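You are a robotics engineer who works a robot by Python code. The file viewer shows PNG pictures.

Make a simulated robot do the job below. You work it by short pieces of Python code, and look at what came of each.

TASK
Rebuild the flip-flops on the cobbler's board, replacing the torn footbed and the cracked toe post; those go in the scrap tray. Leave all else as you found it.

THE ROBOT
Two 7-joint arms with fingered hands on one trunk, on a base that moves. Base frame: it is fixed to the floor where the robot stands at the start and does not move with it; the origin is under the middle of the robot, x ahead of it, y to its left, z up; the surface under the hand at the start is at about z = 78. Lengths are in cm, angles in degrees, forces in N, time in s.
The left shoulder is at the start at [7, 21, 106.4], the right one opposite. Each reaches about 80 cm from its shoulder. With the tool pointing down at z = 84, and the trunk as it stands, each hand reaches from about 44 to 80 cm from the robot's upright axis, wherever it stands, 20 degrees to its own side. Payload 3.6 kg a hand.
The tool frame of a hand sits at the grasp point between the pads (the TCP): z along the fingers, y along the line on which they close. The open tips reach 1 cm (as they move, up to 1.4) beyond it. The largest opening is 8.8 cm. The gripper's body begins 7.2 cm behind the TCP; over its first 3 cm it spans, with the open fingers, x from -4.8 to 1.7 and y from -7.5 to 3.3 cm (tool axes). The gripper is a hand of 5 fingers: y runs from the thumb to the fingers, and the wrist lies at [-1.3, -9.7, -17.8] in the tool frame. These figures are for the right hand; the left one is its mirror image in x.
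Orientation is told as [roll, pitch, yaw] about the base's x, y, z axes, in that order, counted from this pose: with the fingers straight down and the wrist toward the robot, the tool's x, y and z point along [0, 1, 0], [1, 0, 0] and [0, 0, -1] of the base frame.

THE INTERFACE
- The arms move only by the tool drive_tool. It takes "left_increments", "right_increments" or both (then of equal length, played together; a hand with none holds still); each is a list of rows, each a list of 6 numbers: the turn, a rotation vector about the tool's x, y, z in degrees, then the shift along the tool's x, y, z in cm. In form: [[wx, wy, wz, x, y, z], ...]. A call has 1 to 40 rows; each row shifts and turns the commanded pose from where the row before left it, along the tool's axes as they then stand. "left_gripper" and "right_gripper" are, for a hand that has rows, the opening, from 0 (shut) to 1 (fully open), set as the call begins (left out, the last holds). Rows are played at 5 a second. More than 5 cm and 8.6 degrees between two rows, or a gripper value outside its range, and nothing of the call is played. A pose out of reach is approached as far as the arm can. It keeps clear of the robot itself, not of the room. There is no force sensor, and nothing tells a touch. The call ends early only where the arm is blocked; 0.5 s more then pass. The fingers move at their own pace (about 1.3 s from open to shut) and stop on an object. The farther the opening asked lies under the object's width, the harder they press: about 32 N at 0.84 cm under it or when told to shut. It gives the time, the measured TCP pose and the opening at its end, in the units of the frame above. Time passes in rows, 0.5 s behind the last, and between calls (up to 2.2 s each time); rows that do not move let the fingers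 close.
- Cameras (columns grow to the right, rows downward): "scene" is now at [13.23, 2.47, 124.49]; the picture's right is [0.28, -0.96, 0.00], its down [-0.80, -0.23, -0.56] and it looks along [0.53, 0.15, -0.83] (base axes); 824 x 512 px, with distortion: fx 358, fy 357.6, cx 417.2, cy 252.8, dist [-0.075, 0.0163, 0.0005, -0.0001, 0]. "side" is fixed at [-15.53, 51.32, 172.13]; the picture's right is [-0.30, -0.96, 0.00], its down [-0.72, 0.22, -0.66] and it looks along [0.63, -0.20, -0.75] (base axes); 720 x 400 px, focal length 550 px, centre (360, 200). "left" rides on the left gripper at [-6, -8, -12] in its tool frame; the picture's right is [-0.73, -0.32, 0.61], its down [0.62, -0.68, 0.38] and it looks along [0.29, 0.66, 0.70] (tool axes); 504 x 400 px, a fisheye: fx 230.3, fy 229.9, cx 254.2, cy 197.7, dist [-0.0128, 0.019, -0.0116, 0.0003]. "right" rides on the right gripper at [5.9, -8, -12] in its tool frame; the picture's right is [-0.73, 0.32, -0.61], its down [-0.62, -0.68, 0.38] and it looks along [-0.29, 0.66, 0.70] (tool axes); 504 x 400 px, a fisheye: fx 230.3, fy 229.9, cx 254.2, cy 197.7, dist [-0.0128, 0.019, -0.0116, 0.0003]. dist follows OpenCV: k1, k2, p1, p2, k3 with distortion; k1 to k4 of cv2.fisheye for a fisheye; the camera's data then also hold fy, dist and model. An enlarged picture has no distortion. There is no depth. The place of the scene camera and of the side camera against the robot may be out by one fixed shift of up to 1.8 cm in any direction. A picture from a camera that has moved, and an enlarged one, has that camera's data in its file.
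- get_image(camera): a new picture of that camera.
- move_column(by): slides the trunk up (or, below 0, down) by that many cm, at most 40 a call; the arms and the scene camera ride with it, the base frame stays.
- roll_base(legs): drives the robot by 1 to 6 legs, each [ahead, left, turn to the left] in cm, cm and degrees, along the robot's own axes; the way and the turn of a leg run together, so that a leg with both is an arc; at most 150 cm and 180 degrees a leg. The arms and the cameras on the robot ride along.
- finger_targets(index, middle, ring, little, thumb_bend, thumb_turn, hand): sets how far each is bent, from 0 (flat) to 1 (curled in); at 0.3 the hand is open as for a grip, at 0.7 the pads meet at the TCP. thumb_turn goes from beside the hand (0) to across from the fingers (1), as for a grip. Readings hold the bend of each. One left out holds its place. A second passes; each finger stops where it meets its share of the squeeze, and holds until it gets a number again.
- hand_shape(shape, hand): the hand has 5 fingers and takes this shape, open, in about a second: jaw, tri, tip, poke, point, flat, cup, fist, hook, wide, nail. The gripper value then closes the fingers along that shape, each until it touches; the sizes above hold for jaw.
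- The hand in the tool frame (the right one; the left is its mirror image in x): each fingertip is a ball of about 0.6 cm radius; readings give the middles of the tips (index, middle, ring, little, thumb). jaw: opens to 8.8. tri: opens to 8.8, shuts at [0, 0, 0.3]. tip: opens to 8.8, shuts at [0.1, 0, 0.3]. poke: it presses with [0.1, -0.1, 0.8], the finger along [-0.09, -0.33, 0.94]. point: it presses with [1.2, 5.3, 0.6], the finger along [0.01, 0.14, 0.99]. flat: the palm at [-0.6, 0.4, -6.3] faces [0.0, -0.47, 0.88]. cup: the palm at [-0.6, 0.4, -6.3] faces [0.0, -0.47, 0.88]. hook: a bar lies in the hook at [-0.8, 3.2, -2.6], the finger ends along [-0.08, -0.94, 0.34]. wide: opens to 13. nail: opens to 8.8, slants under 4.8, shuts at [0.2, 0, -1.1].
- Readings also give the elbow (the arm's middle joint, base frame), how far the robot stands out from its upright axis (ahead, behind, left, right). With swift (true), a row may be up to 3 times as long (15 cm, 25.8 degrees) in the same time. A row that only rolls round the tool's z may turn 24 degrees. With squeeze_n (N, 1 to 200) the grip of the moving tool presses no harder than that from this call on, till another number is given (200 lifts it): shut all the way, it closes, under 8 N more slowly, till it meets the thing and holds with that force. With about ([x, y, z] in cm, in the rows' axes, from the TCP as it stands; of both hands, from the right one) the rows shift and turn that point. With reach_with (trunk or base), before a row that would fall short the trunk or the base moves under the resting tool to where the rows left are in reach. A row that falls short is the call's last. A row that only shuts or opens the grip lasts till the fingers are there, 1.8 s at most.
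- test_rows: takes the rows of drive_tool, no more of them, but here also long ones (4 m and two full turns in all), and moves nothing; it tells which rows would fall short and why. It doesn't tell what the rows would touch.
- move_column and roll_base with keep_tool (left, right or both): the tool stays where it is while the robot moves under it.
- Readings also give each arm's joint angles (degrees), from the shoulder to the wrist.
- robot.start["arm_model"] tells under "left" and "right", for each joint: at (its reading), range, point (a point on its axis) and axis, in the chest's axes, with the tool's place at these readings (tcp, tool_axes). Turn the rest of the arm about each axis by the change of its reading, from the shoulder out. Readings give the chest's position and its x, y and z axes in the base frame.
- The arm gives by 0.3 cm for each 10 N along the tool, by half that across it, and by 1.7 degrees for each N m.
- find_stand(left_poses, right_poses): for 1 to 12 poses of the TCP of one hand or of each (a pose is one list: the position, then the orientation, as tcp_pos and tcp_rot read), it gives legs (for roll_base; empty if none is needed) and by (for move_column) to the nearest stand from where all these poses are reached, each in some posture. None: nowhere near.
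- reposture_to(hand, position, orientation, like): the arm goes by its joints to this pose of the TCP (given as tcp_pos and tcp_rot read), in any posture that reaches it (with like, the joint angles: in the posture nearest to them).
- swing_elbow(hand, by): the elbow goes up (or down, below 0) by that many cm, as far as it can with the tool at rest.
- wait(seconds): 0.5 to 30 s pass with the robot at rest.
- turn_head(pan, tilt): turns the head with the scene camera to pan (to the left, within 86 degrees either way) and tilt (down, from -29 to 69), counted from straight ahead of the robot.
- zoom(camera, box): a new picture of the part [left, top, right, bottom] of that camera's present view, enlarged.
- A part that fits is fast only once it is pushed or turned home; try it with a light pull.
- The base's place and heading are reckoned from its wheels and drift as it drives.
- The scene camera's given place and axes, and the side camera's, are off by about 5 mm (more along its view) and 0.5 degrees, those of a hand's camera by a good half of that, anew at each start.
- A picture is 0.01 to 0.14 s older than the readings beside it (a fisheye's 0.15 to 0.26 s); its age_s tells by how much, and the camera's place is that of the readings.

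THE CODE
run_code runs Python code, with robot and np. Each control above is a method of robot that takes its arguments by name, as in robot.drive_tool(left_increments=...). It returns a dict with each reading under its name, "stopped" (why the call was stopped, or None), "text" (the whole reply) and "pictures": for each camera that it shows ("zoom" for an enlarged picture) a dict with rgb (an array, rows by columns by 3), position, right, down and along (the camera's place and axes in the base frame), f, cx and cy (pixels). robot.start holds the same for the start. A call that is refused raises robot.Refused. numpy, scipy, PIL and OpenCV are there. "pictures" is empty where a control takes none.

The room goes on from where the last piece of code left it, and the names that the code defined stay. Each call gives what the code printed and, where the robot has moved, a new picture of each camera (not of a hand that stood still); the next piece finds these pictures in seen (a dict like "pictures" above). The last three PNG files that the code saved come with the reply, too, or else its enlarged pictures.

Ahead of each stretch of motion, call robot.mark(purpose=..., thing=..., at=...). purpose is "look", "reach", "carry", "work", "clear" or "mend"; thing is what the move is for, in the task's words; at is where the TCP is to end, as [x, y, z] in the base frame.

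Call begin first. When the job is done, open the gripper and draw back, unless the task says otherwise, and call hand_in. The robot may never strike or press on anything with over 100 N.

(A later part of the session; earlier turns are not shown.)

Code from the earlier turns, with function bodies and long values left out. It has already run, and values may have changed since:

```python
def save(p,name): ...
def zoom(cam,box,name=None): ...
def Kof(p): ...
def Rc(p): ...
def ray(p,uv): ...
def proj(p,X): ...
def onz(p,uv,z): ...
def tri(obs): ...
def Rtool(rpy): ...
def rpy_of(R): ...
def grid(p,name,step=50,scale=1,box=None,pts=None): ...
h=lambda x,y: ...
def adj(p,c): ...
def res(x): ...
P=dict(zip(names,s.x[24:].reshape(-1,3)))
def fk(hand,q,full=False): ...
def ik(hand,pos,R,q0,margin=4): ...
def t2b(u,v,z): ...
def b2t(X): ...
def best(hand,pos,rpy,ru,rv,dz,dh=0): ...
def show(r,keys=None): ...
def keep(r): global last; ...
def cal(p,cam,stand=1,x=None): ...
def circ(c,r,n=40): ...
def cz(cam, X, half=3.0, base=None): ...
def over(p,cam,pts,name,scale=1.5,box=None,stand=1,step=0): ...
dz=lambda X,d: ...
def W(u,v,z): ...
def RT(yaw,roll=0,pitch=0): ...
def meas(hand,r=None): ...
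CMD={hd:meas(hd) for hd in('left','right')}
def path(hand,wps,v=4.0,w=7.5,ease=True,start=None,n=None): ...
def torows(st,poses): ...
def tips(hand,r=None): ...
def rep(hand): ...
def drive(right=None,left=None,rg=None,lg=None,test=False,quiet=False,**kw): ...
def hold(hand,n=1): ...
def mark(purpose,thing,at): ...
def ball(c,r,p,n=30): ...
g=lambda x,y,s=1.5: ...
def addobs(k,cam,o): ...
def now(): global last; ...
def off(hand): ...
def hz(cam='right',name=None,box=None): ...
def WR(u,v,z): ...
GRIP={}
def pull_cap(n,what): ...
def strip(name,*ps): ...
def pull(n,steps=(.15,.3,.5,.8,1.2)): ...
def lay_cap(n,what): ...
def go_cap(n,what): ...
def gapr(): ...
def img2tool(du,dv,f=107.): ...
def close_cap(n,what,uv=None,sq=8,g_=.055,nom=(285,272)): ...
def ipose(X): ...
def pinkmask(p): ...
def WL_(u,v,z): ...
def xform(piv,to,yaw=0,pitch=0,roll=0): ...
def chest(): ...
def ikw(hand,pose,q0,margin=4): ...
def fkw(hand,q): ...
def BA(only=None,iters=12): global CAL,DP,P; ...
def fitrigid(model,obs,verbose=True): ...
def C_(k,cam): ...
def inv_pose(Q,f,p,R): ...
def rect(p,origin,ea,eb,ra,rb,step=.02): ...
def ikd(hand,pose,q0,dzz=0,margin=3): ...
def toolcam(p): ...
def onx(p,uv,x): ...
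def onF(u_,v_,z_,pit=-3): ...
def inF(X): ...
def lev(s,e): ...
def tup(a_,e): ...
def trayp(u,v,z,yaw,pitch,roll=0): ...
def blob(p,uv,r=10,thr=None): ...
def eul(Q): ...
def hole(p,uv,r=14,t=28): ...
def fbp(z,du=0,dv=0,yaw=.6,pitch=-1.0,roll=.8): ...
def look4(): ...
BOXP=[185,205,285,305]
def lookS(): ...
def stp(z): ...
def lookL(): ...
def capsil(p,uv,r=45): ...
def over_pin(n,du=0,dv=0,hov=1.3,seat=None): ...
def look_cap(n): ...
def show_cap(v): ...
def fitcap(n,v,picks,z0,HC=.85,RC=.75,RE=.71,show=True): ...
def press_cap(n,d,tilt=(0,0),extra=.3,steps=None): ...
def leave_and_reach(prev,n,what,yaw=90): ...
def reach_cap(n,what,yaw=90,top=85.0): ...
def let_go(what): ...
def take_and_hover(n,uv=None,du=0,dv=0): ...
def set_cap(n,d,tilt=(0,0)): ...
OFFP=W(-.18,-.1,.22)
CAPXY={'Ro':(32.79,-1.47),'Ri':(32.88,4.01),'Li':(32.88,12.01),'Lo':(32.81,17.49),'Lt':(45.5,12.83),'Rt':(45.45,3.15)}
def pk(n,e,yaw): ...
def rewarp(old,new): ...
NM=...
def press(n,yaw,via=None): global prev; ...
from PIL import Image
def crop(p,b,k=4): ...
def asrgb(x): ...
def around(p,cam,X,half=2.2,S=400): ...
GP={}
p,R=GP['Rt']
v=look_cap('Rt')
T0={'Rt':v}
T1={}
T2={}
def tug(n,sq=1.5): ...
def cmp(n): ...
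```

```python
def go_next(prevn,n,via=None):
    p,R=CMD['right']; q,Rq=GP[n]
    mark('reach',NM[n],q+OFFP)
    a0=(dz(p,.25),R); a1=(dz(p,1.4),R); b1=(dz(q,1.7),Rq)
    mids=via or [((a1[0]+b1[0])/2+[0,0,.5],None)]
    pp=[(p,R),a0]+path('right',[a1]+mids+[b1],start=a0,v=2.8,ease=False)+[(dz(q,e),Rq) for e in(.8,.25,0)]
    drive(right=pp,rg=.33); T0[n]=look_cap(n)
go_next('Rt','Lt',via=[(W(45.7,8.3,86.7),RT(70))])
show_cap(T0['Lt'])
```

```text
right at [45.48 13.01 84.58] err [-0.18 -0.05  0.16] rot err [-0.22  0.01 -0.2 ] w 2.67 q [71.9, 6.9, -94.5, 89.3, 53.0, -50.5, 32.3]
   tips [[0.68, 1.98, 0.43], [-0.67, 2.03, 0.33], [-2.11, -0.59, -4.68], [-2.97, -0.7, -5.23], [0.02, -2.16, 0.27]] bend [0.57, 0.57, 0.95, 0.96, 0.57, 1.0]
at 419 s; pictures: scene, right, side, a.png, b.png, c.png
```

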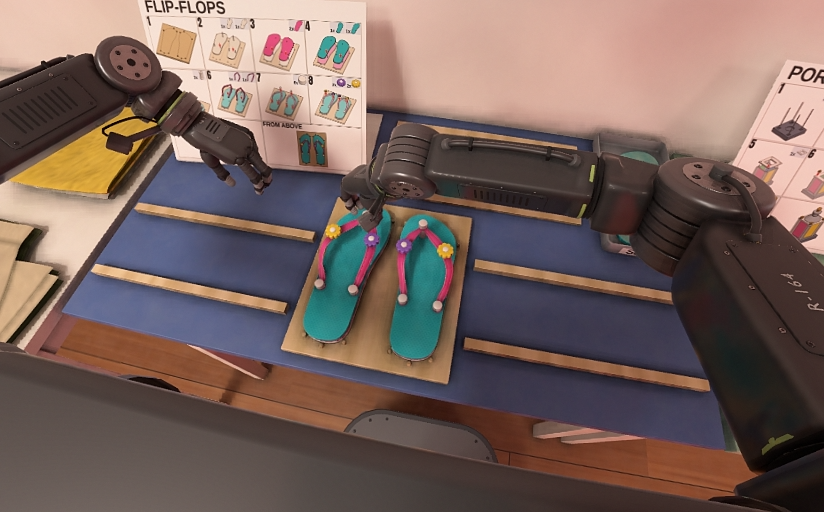

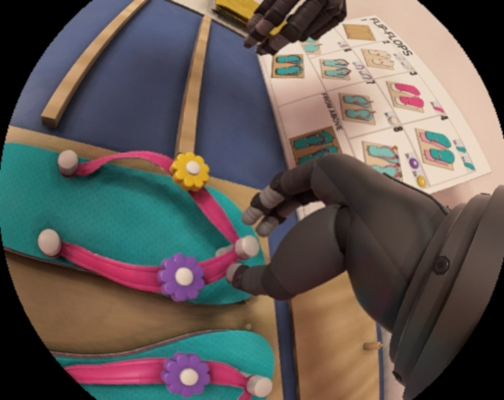

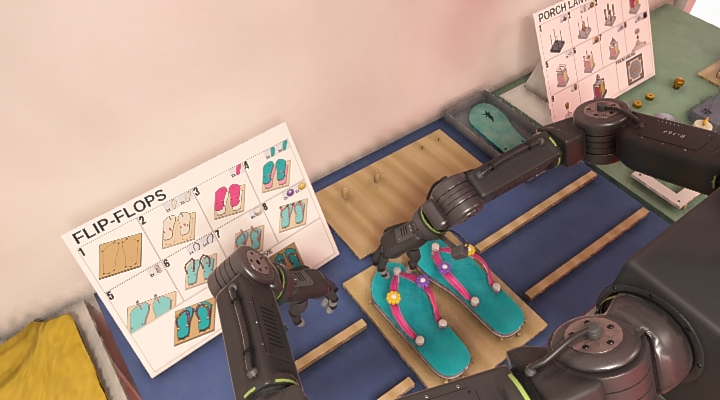

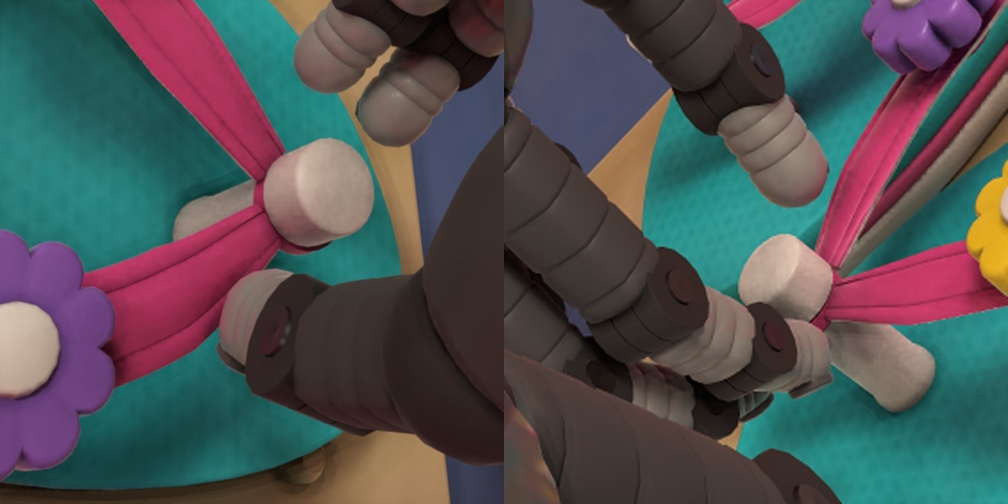

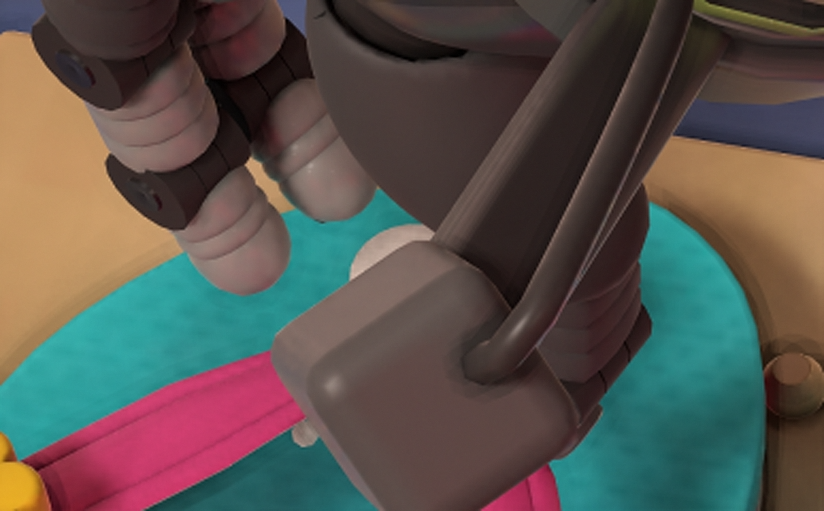

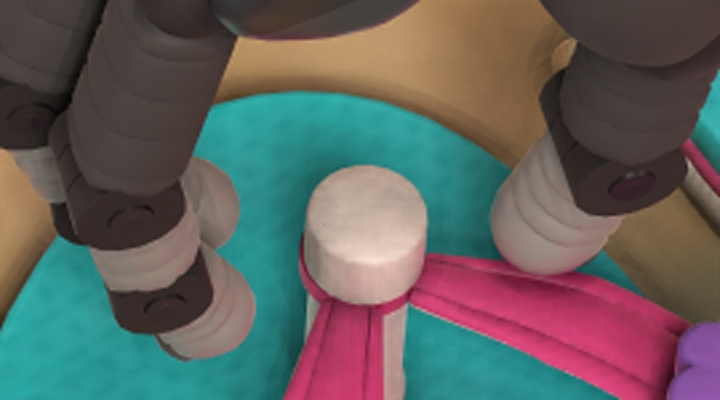

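```python
def cmp(n):
    X=dz(P['p'+n],-.3); rows=[]
    for i,cam in((1,'scene'),(2,'side'),(3,'left')):
        rows.append(np.hstack([around(T[n][i],cam,X,1.6,330)[0] for T in(T0,T1,T2)]))
    Image.fromarray(np.vstack(rows)).save('a.png')
    strip('c.png',*[T[n][0] for T in(T0,T1,T2)])
tug('Lt'); cmp('Lt')
```

```text
right at [45.5  12.97 84.6 ] err [-0.16 -0.09  0.18] rot err [-0.22  0.01 -0.2 ] w 1.44 q [71.9, 7.0, -94.5, 89.3, 52.9, -50.5, 32.3]
   tips [[0.67, 1.09, 0.32], [-0.74, 0.99, 0.23], [-2.03, -0.63, -4.8], [-3.02, -0.71, -5.44], [-0.16, -1.39, 0.24]] bend [0.66, 0.65, 0.97, 0.98, 0.62, 1.0]
right at [45.42 12.76 84.97] err [-0.24 -0.3   0.2 ] rot err [-0.22  0.01 -0.2 ] w 1.43 q [72.2, 7.2, -94.2, 89.6, 53.2, -50.8, 32.3]
   tips [[0.67, 1.09, 0.32], [-0.74, 0.99, 0.23], [-2.03, -0.63, -4.8], [-3.02, -0.71, -5.44], [0.03, -1.24, 0.27]] bend [0.66, 0.65, 0.97, 0.98, 0.63, 1.0]
at 429 s; pictures: scene, right, side, a.png, c.png
```

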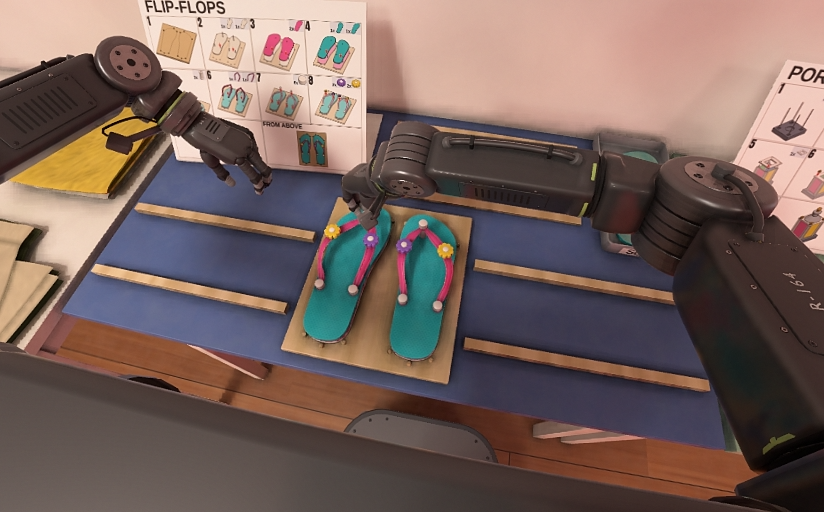

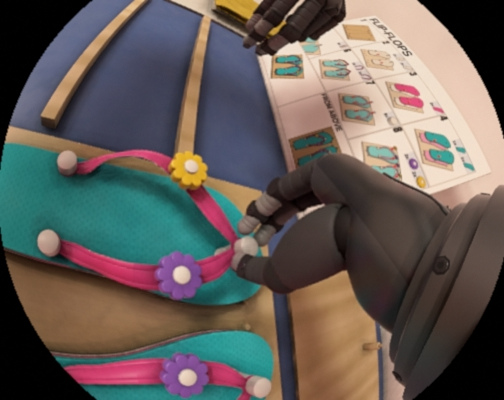

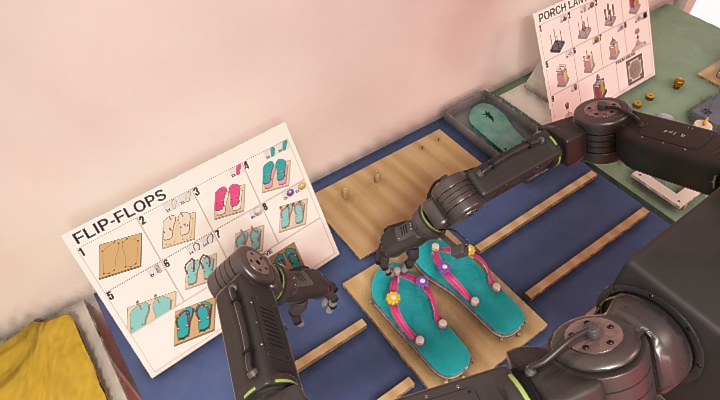

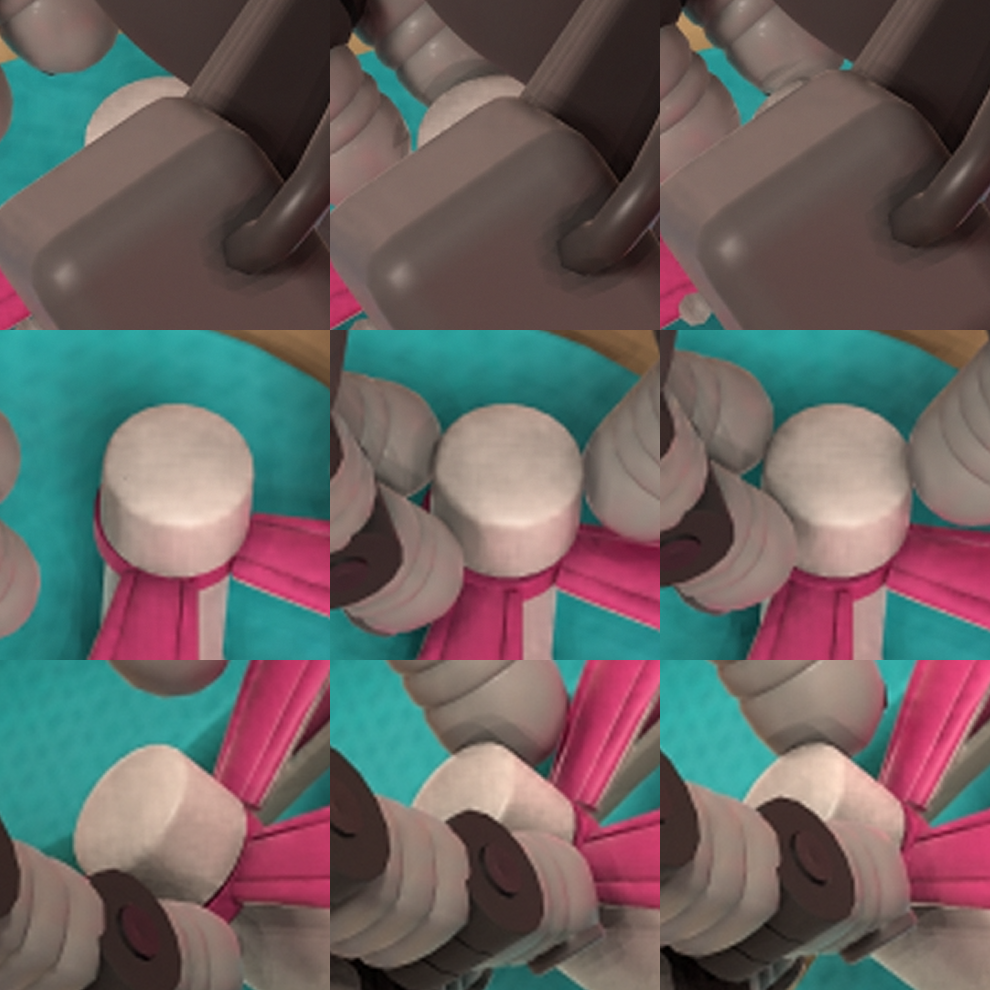

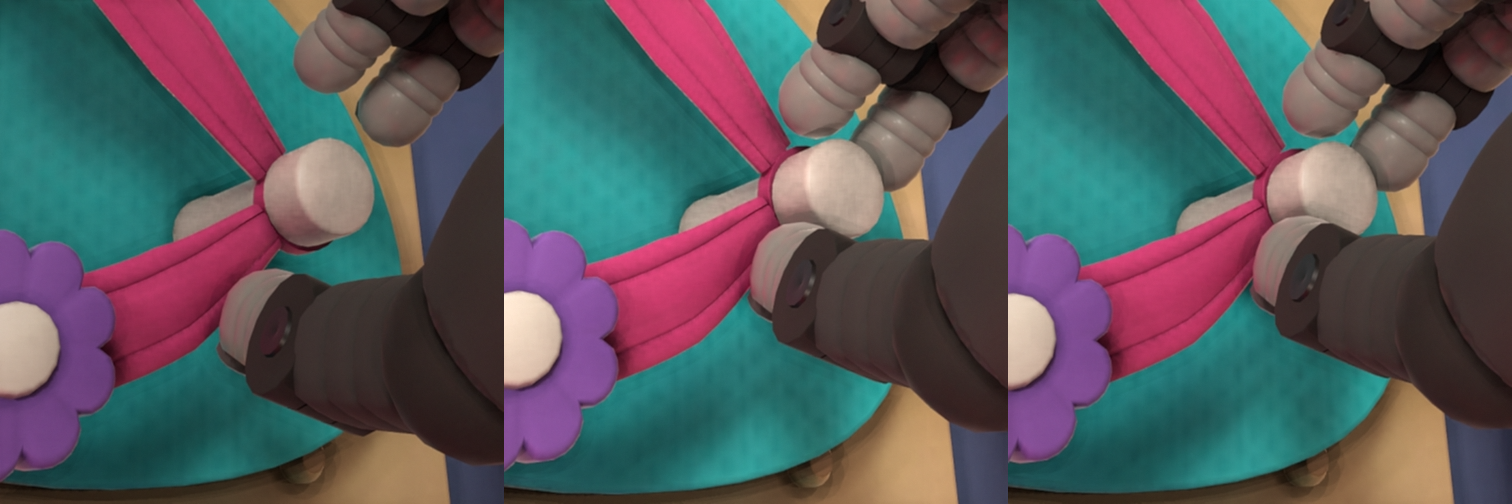

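```python
v=look_cap('Lt')
strip('a.png',*[crop(x,(220,40,460,300),2) for x in (T2['Rt'][0],T1['Lt'][0],v[0])])
X=dz(P['pLt'],-.3)
strip('b.png',around(T2['Rt'][2],'side',dz(P['pRt'],-.3),1.8,500)[0],around(v[2],'side',X,1.8,500)[0],around(v[3],'left',X,1.8,500)[0])
print(last['text'][:1500])
```

```text
time_s: 429.1
left_tcp_pos: [31.5, 44.59, 89.79]
left_tcp_rot: [-0.2, -0.1, -71.5]
left_grip_width: 3.76
left_shape: tri
left_bend: [0.52, 0.52, 0.95, 0.96, 0.53, 1.0]
left_fingertips: [[-0.78, 2.56, 0.36], [0.71, 2.6, 0.33], [2.15, -0.67, -4.78], [2.93, -0.74, -5.19], [-0.07, -2.78, 0.27]]
left_joint angles: [58.6, 73.0, -66.4, 90.7, 117.8, -75.4, -81.2]
left_elbow: [0.62, 49.49, 111.7]
right_tcp_pos: [38.88, 26.72, 84.97]
right_tcp_rot: [-0.1, 0.2, 78.6]
right_grip_width: 1.43
right_shape: tri
right_bend: [0.66, 0.65, 0.97, 0.98, 0.63, 1.0]
right_fingertips: [[0.67, 1.09, 0.32], [-0.74, 0.99, 0.23], [-2.03, -0.63, -4.8], [-3.02, -0.71, -5.44], [0.03, -1.24, 0.27]]
right_joint angles: [72.2, 7.2, -94.2, 89.6, 53.2, -50.8, 32.3]
right_elbow: [41.98, -12.03, 107.01]
right joints allow a turn about the tool's z of: [80.0, -80.0]
trunk travel left (down, up): [-70.0, 24.0]
robot x, y, heading: [0.45, -2.83, 19.2]
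stands out: [51.6, 26.7, 56.0, 27.7]
chest position: [0.67, -2.64, 116.6]
chest axes: [[0.9451, 0.3268, -0.0027], [-0.3268, 0.9451, -0.0017], [0.002, 0.0025, 1.0]]
head pan, tilt: [10.1, 60.0]
at 429 s; pictures: a.png, b.png
```

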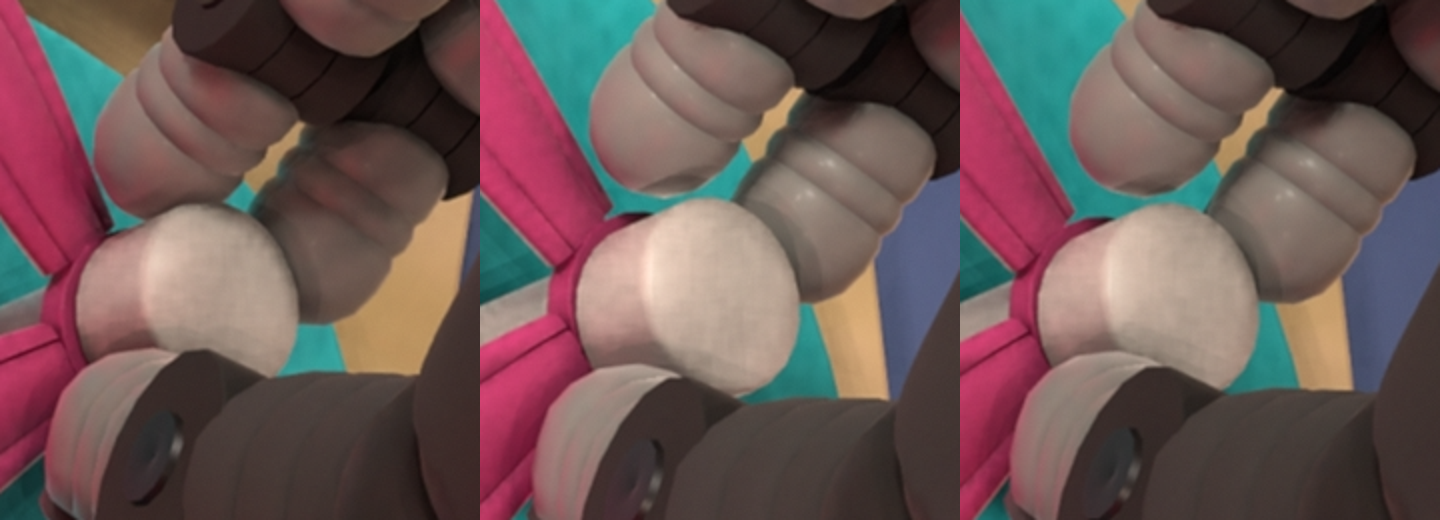

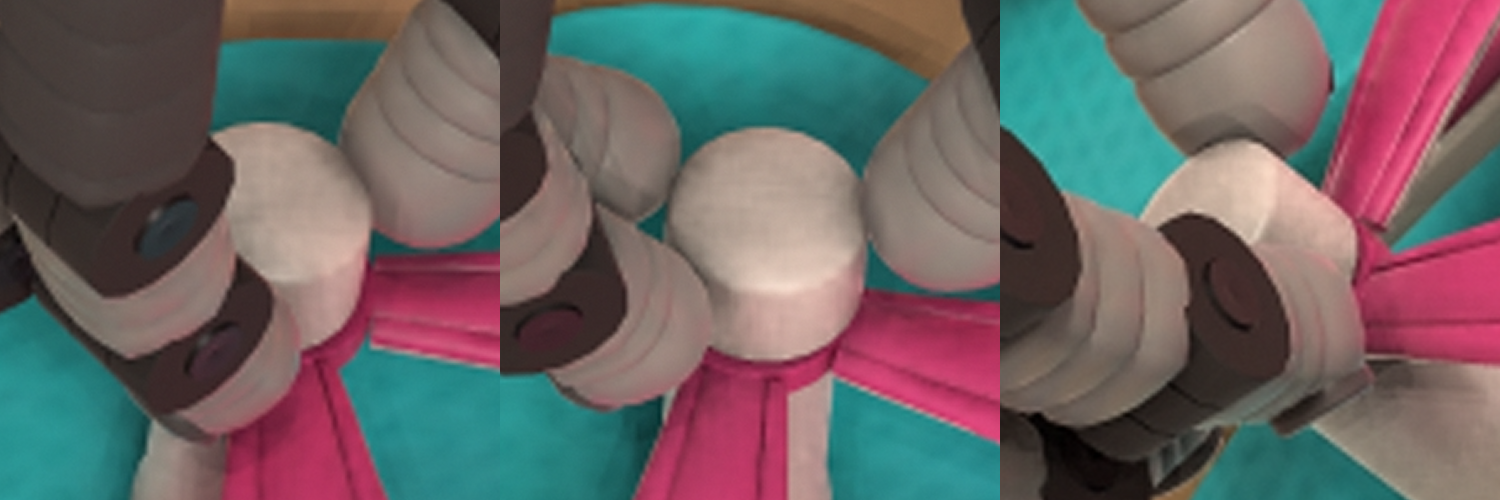

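```python
n='Lt'; q,R=GP[n]; q=q+W(-.02,-.06,0)
mark('work',NM[n],dz(q+OFFP,.45))
drive(right=[(dz(q,.12),R)])
drive(right=[(dz(q,.12),R)],rg=0,squeeze_n=2); T1[n]=look_cap(n)
strip('a.png',*[crop(x,(220,40,460,300),2) for x in (T1['Rt'][0],T1['Lt'][0])])
```

```text
right at [45.48 12.83 84.84] err [-0.16 -0.17  0.3 ] rot err [-0.22  0.01 -0.2 ] w 1.43 q [72.0, 7.2, -94.3, 89.7, 53.0, -50.7, 32.4]
   tips [[0.67, 1.09, 0.32], [-0.74, 0.99, 0.23], [-2.03, -0.63, -4.8], [-3.02, -0.71, -5.44], [0.03, -1.24, 0.27]] bend [0.66, 0.65, 0.97, 0.98, 0.63, 1.0]
right at [45.46 12.81 84.83] err [-0.18 -0.19  0.29] rot err [-0.22  0.01 -0.2 ] w 1.19 q [72.0, 7.3, -94.3, 89.8, 53.0, -50.7, 32.4]
   tips [[0.67, 1.09, 0.32], [-0.74, 0.99, 0.23], [-2.11, -0.51, -4.88], [-3.1, -0.66, -5.41], [0.01, -1.13, 0.23]] bend [0.66, 0.65, 0.97, 0.98, 0.65, 1.0]
at 430 s; pictures: scene, side, a.png
```

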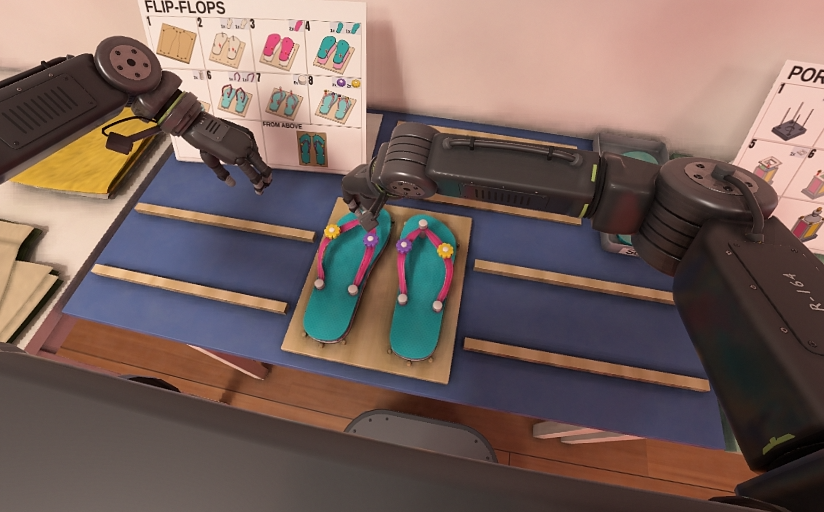

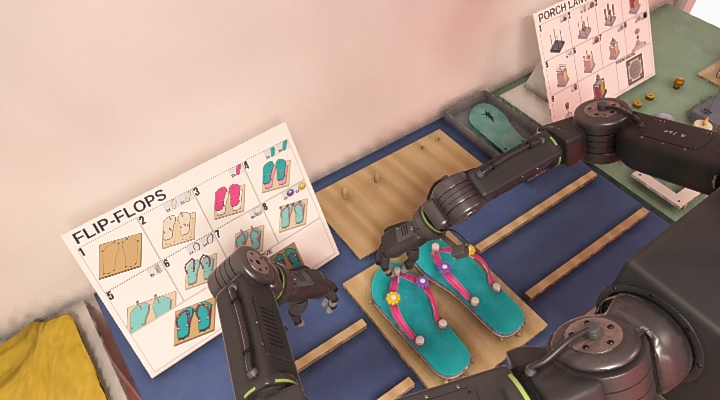

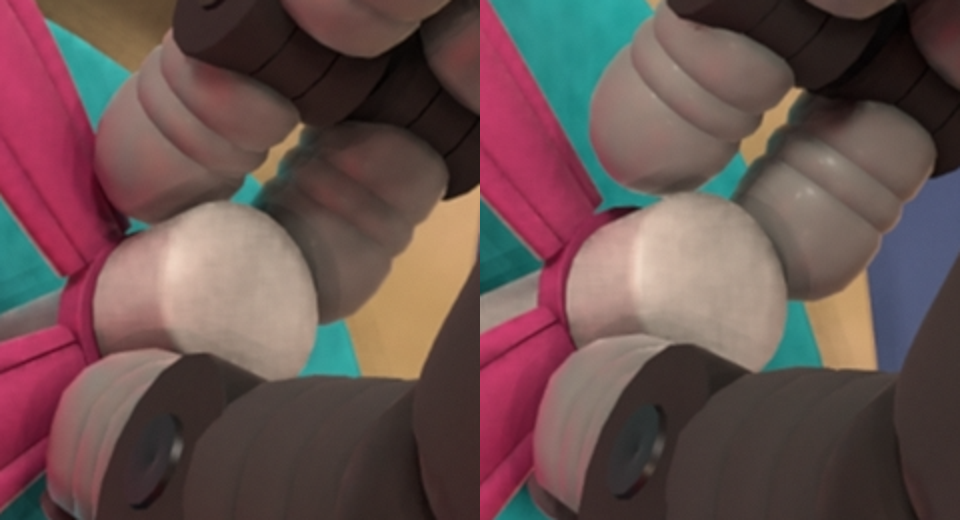

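```python
drive(right=[(dz(q,e),R) for e in(.22,.35,.47)]); T2[n]=look_cap(n); cmp(n)
```

```text
right at [45.46 12.88 85.11] err [-0.18 -0.12  0.22] rot err [-0.22  0.01 -0.2 ] w 1.25 q [72.3, 7.2, -94.1, 89.9, 53.3, -51.0, 32.3]
   tips [[0.67, 0.99, 0.35], [-0.74, 0.99, 0.23], [-2.11, -0.51, -4.88], [-3.1, -0.66, -5.41], [0.01, -1.13, 0.23]] bend [0.67, 0.65, 0.97, 0.98, 0.64, 1.0]
at 432 s; pictures: scene, side, a.png, c.png
```

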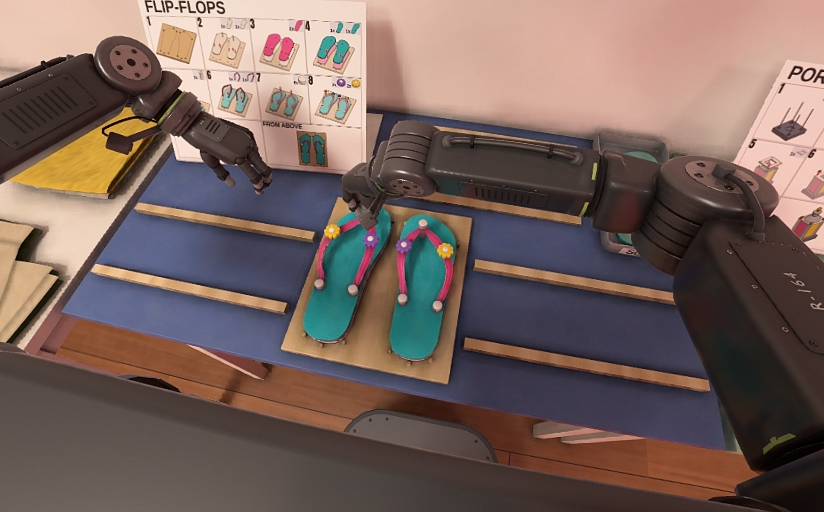

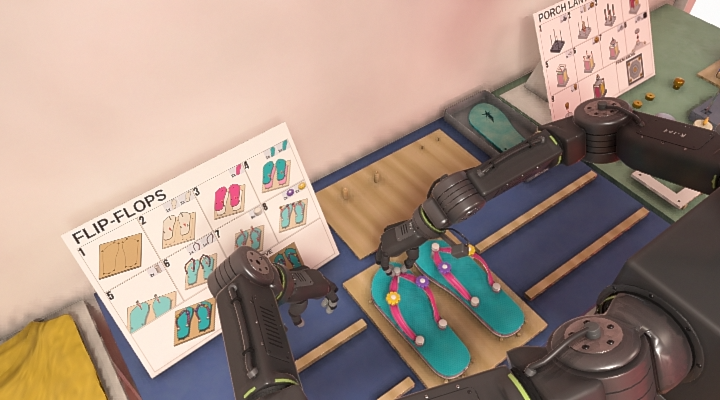

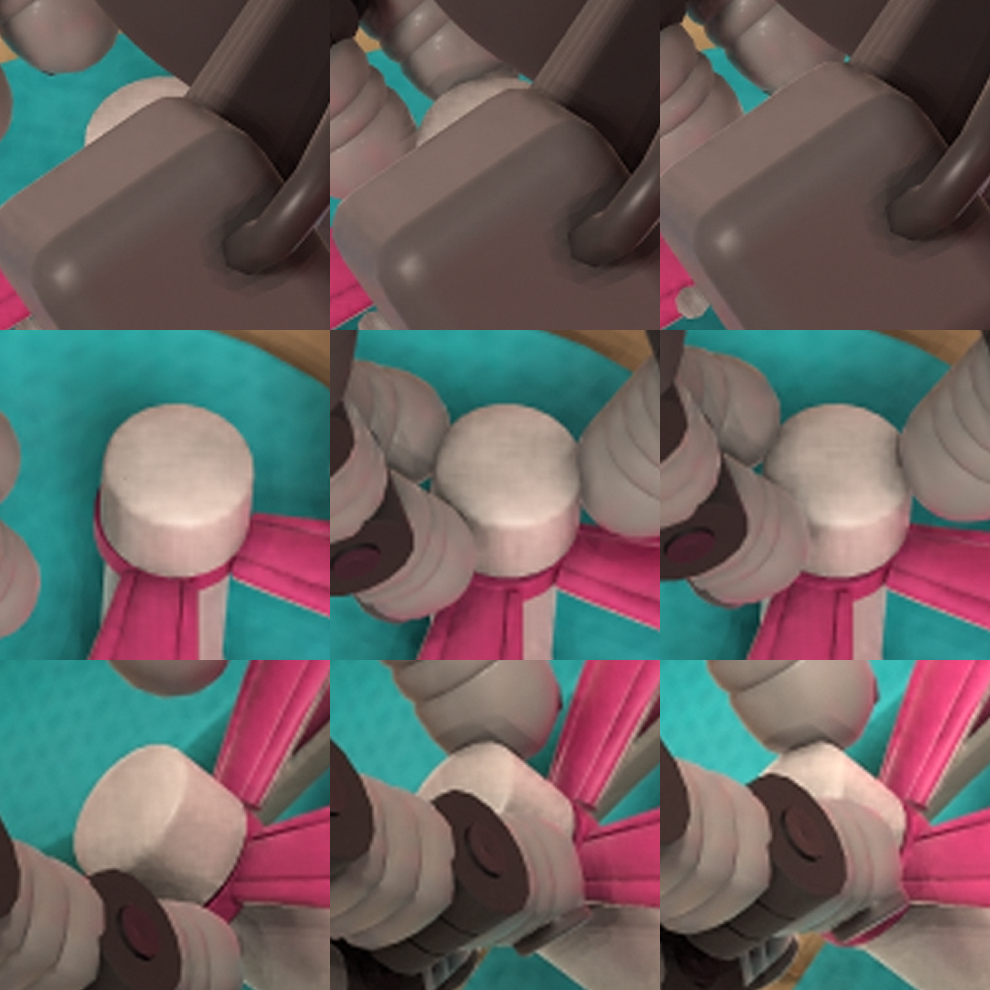

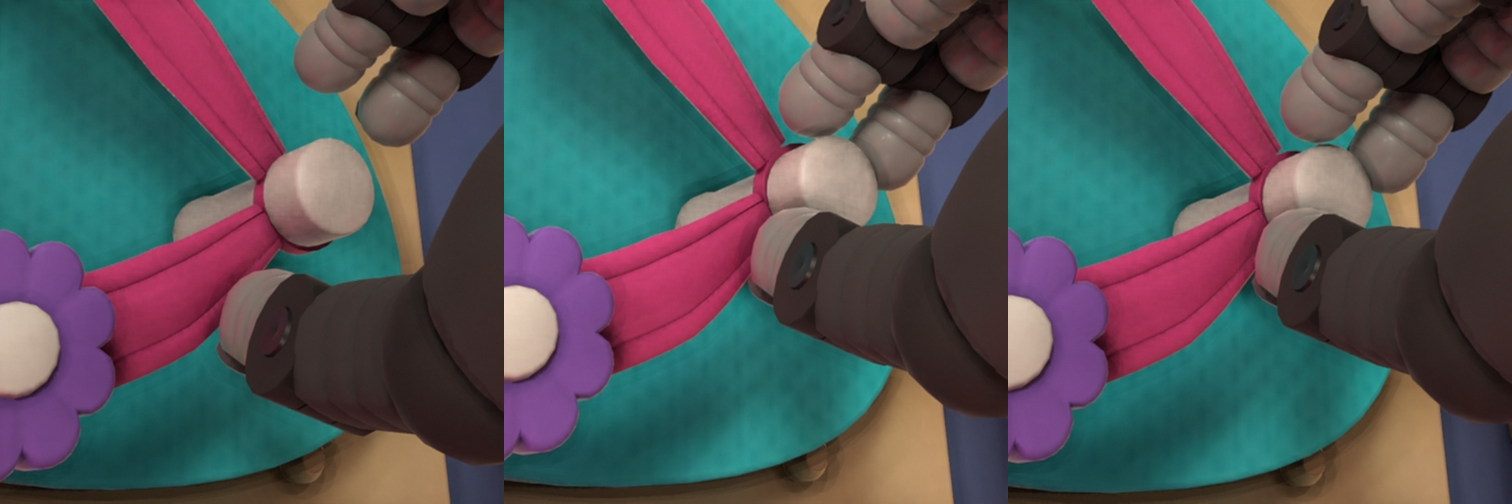

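```python
go_next('Lt','Lo',via=[(W(44.2,13.5,87.3),RT(68)),(W(39.5,15.4,87.6),RT(88)),(W(34.6,17.2,86.4),RT(106))])
show_cap(T0['Lo'])
```

```text
right at [32.81 17.54 81.98] err [-0.24 -0.12  0.17] rot err [-0.26  0.12 -0.3 ] w 2.99 q [67.0, -1.4, -95.7, 86.4, 82.2, -49.6, -25.5]
   tips [[0.74, 1.96, 0.24], [-0.73, 2.13, 0.35], [-2.1, -0.57, -4.78], [-2.99, -0.63, -5.22], [-0.02, -2.12, 0.19]] bend [0.58, 0.57, 0.95, 0.96, 0.57, 1.0]
at 436 s; pictures: scene, right, side, a.png, b.png, c.png
```

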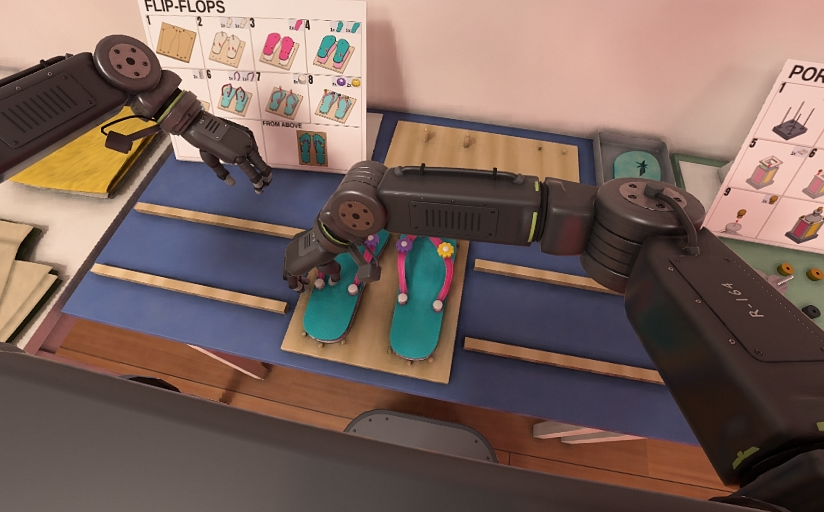

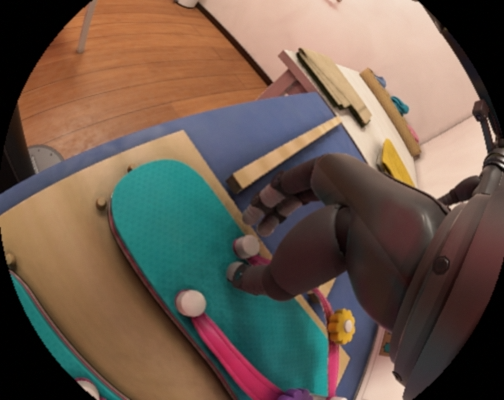

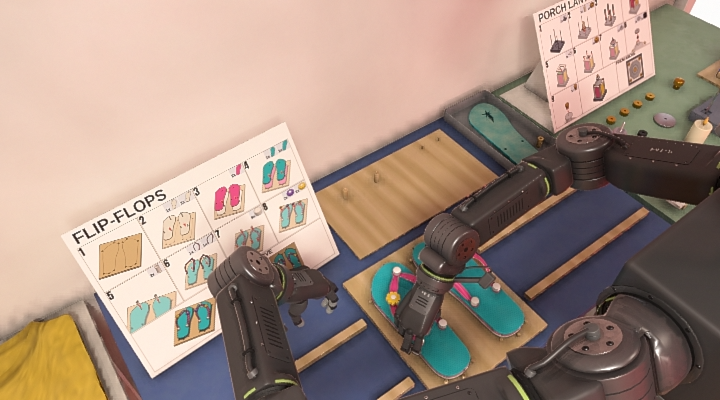

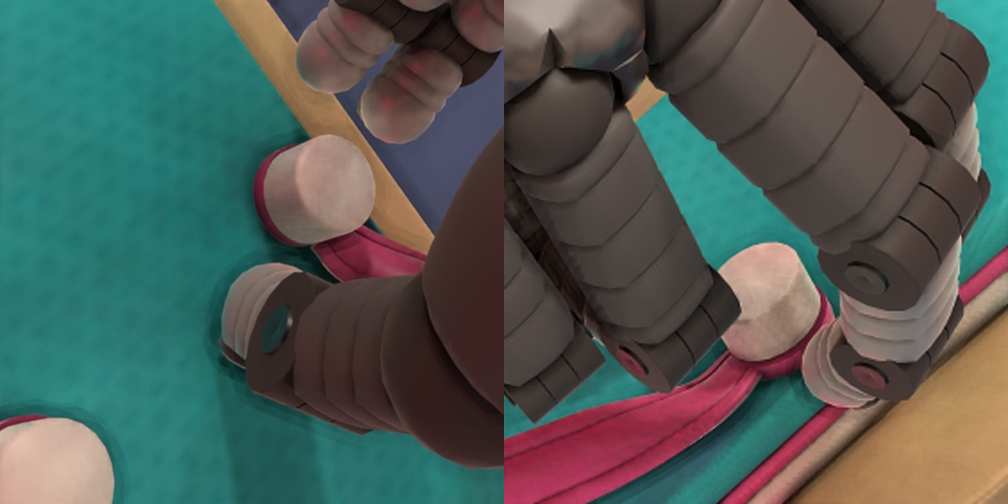

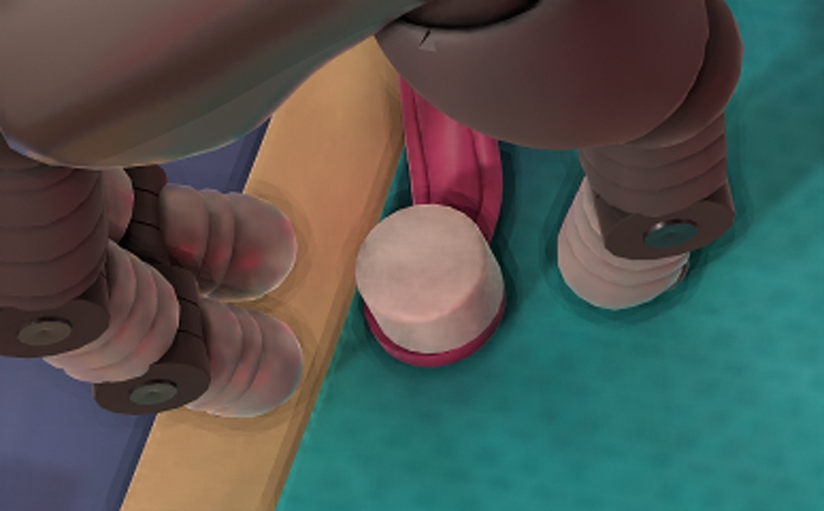

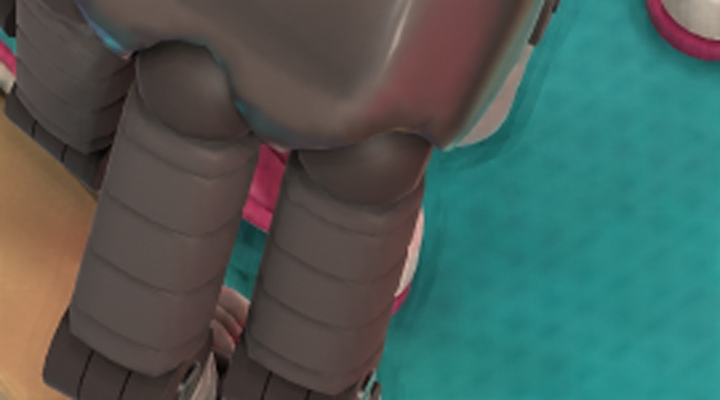

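```python
def tug(n,sq=2):
    p,R=CMD['right']; mark('work',NM[n],dz(p+OFFP,.35))
    drive(right=[(p,R)],rg=0,squeeze_n=sq); T1[n]=look_cap(n)
    t=np.array(last['right_fingertips']); gap=(t[0,1]+t[1,1])/2-t[4,1]; print('gap',gap)
    if gap>2.5: print('not closed yet'); return False
    drive(right=[(dz(p,e),R) for e in(.1,.22,.35)]); T2[n]=look_cap(n); return True
if tug('Lo'): cmp('Lo')
```

```text
right at [32.83 17.55 81.94] err [-0.22 -0.11  0.13] rot err [-0.26  0.12 -0.3 ] w 0.99 q [67.0, -1.3, -95.8, 86.4, 82.2, -49.6, -25.5]
   tips [[0.7, 0.96, 0.32], [-0.7, 0.94, 0.32], [-2.1, -0.57, -4.78], [-2.99, -0.63, -5.22], [-0.03, -1.22, 0.26]] bend [0.66, 0.67, 0.95, 0.96, 0.65, 1.0]
gap 2.17
right at [32.83 17.45 82.37] err [-0.22 -0.21  0.21] rot err [-0.26  0.12 -0.3 ] w 1.03 q [67.2, -1.3, -95.6, 86.8, 82.2, -49.7, -25.1]
   tips [[0.7, 0.96, 0.32], [-0.7, 0.94, 0.32], [-2.13, -0.61, -4.91], [-3.02, -0.62, -5.44], [-0.03, -1.22, 0.26]] bend [0.67, 0.66, 0.97, 0.98, 0.65, 1.0]
at 438 s; pictures: scene, right, side, a.png, c.png
```

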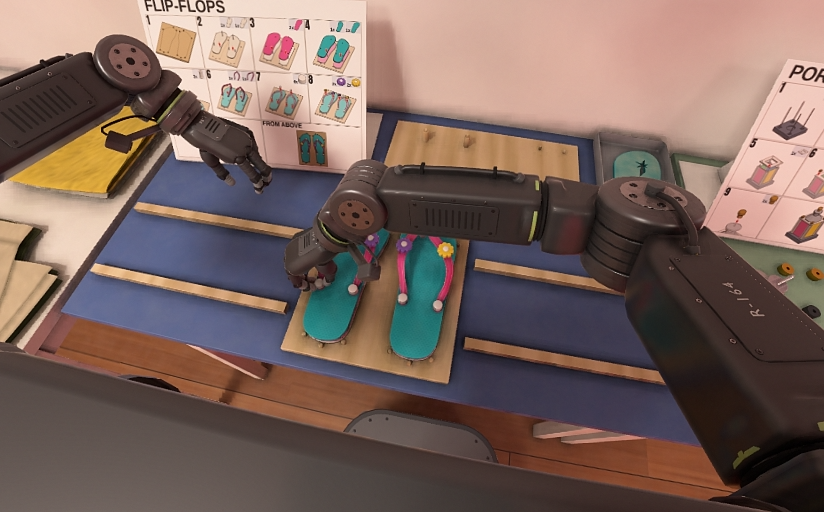

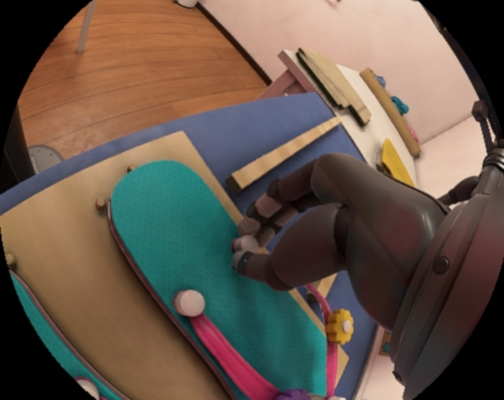

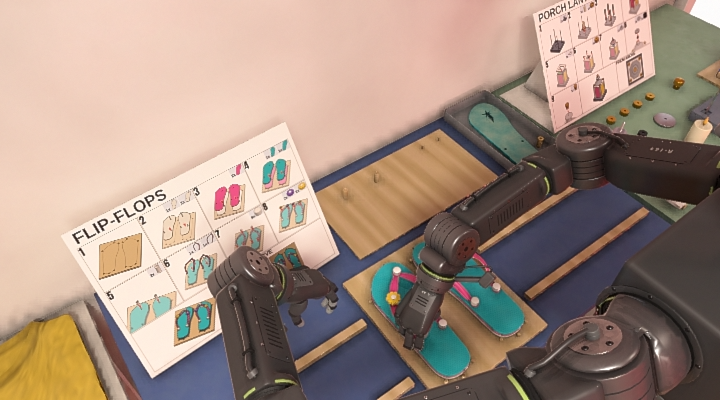

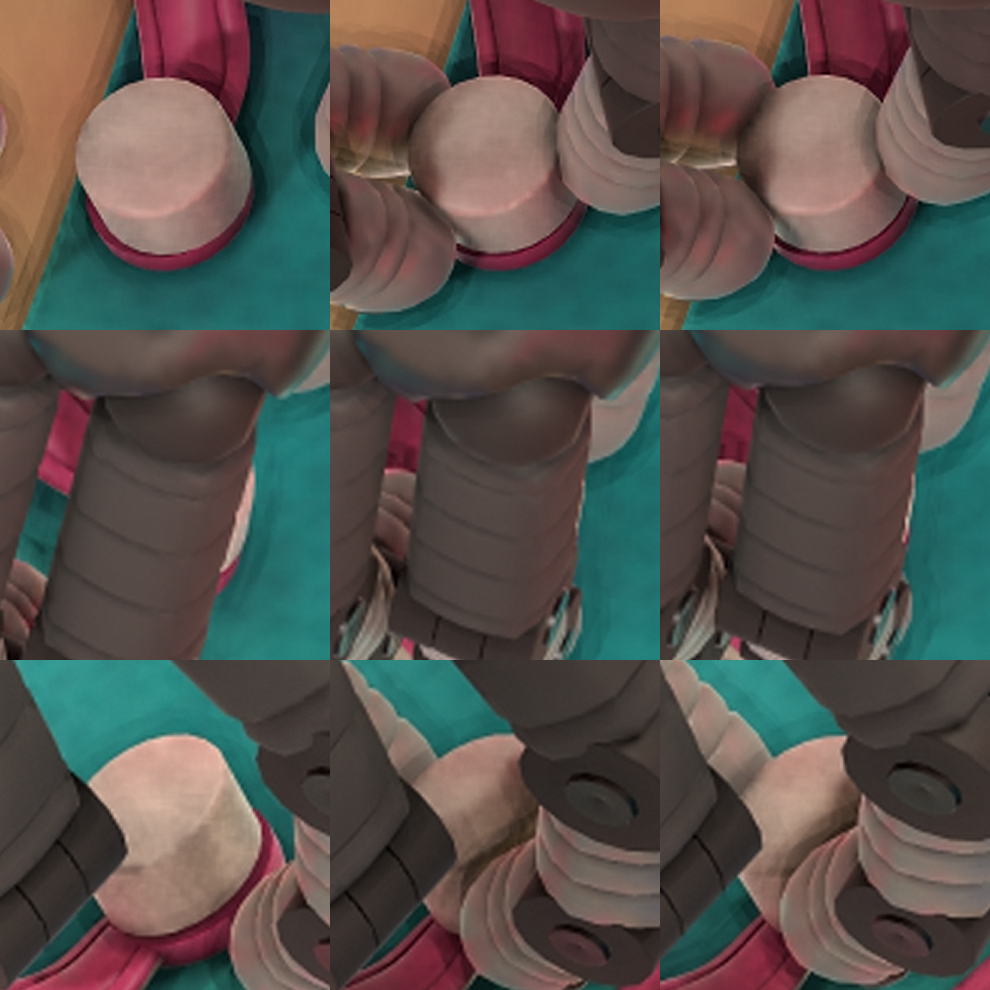

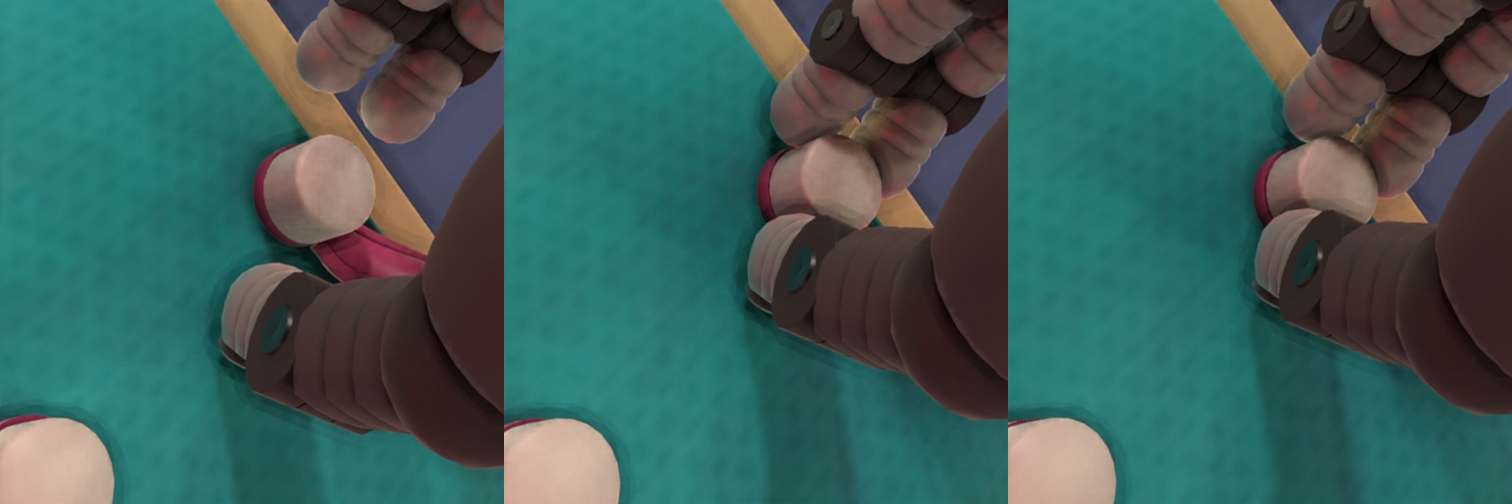

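```python
GP['Li']=(W(33.11,12.13,81.83),GP['Li'][1])
go_next('Lo','Li')
if tug('Li'): cmp('Li')
```

```text
right at [33.02 12.05 81.91] err [-0.09 -0.08  0.08] rot err [-0.31  0.05 -0.  ] w 2.87 q [66.8, 10.1, -96.7, 100.8, 70.5, -47.7, -8.6]
   tips [[0.66, 2.03, 0.24], [-0.77, 2.0, 0.44], [-2.12, -0.56, -4.72], [-3.11, -0.72, -5.23], [0.01, -2.1, 0.37]] bend [0.57, 0.57, 0.95, 0.97, 0.57, 1.0]
right at [33.03 12.07 81.9 ] err [-0.08 -0.06  0.07] rot err [-0.31  0.05 -0.  ] w 0.78 q [66.8, 10.1, -96.7, 100.8, 70.5, -47.7, -8.7]
   tips [[0.73, 0.97, 0.34], [-0.71, 0.74, 0.44], [-2.12, -0.56, -4.72], [-3.1, -0.7, -5.36], [0.03, -1.2, 0.15]] bend [0.67, 0.68, 0.96, 0.97, 0.65, 1.0]
gap 2.0549999999999997
right at [32.96 11.88 82.24] err [-0.15 -0.25  0.06] rot err [-0.31  0.05 -0.  ] w 0.55 q [67.0, 10.3, -96.5, 101.1, 70.6, -47.9, -8.5]
   tips [[0.88, 0.94, 0.28], [-0.64, 0.87, 0.55], [-1.94, -0.62, -4.94], [-3.17, -0.67, -5.41], [-0.03, -1.18, 0.33]] bend [0.66, 0.67, 0.97, 0.98, 0.66, 1.0]
at 444 s; pictures: scene, right, side, a.png, c.png
```

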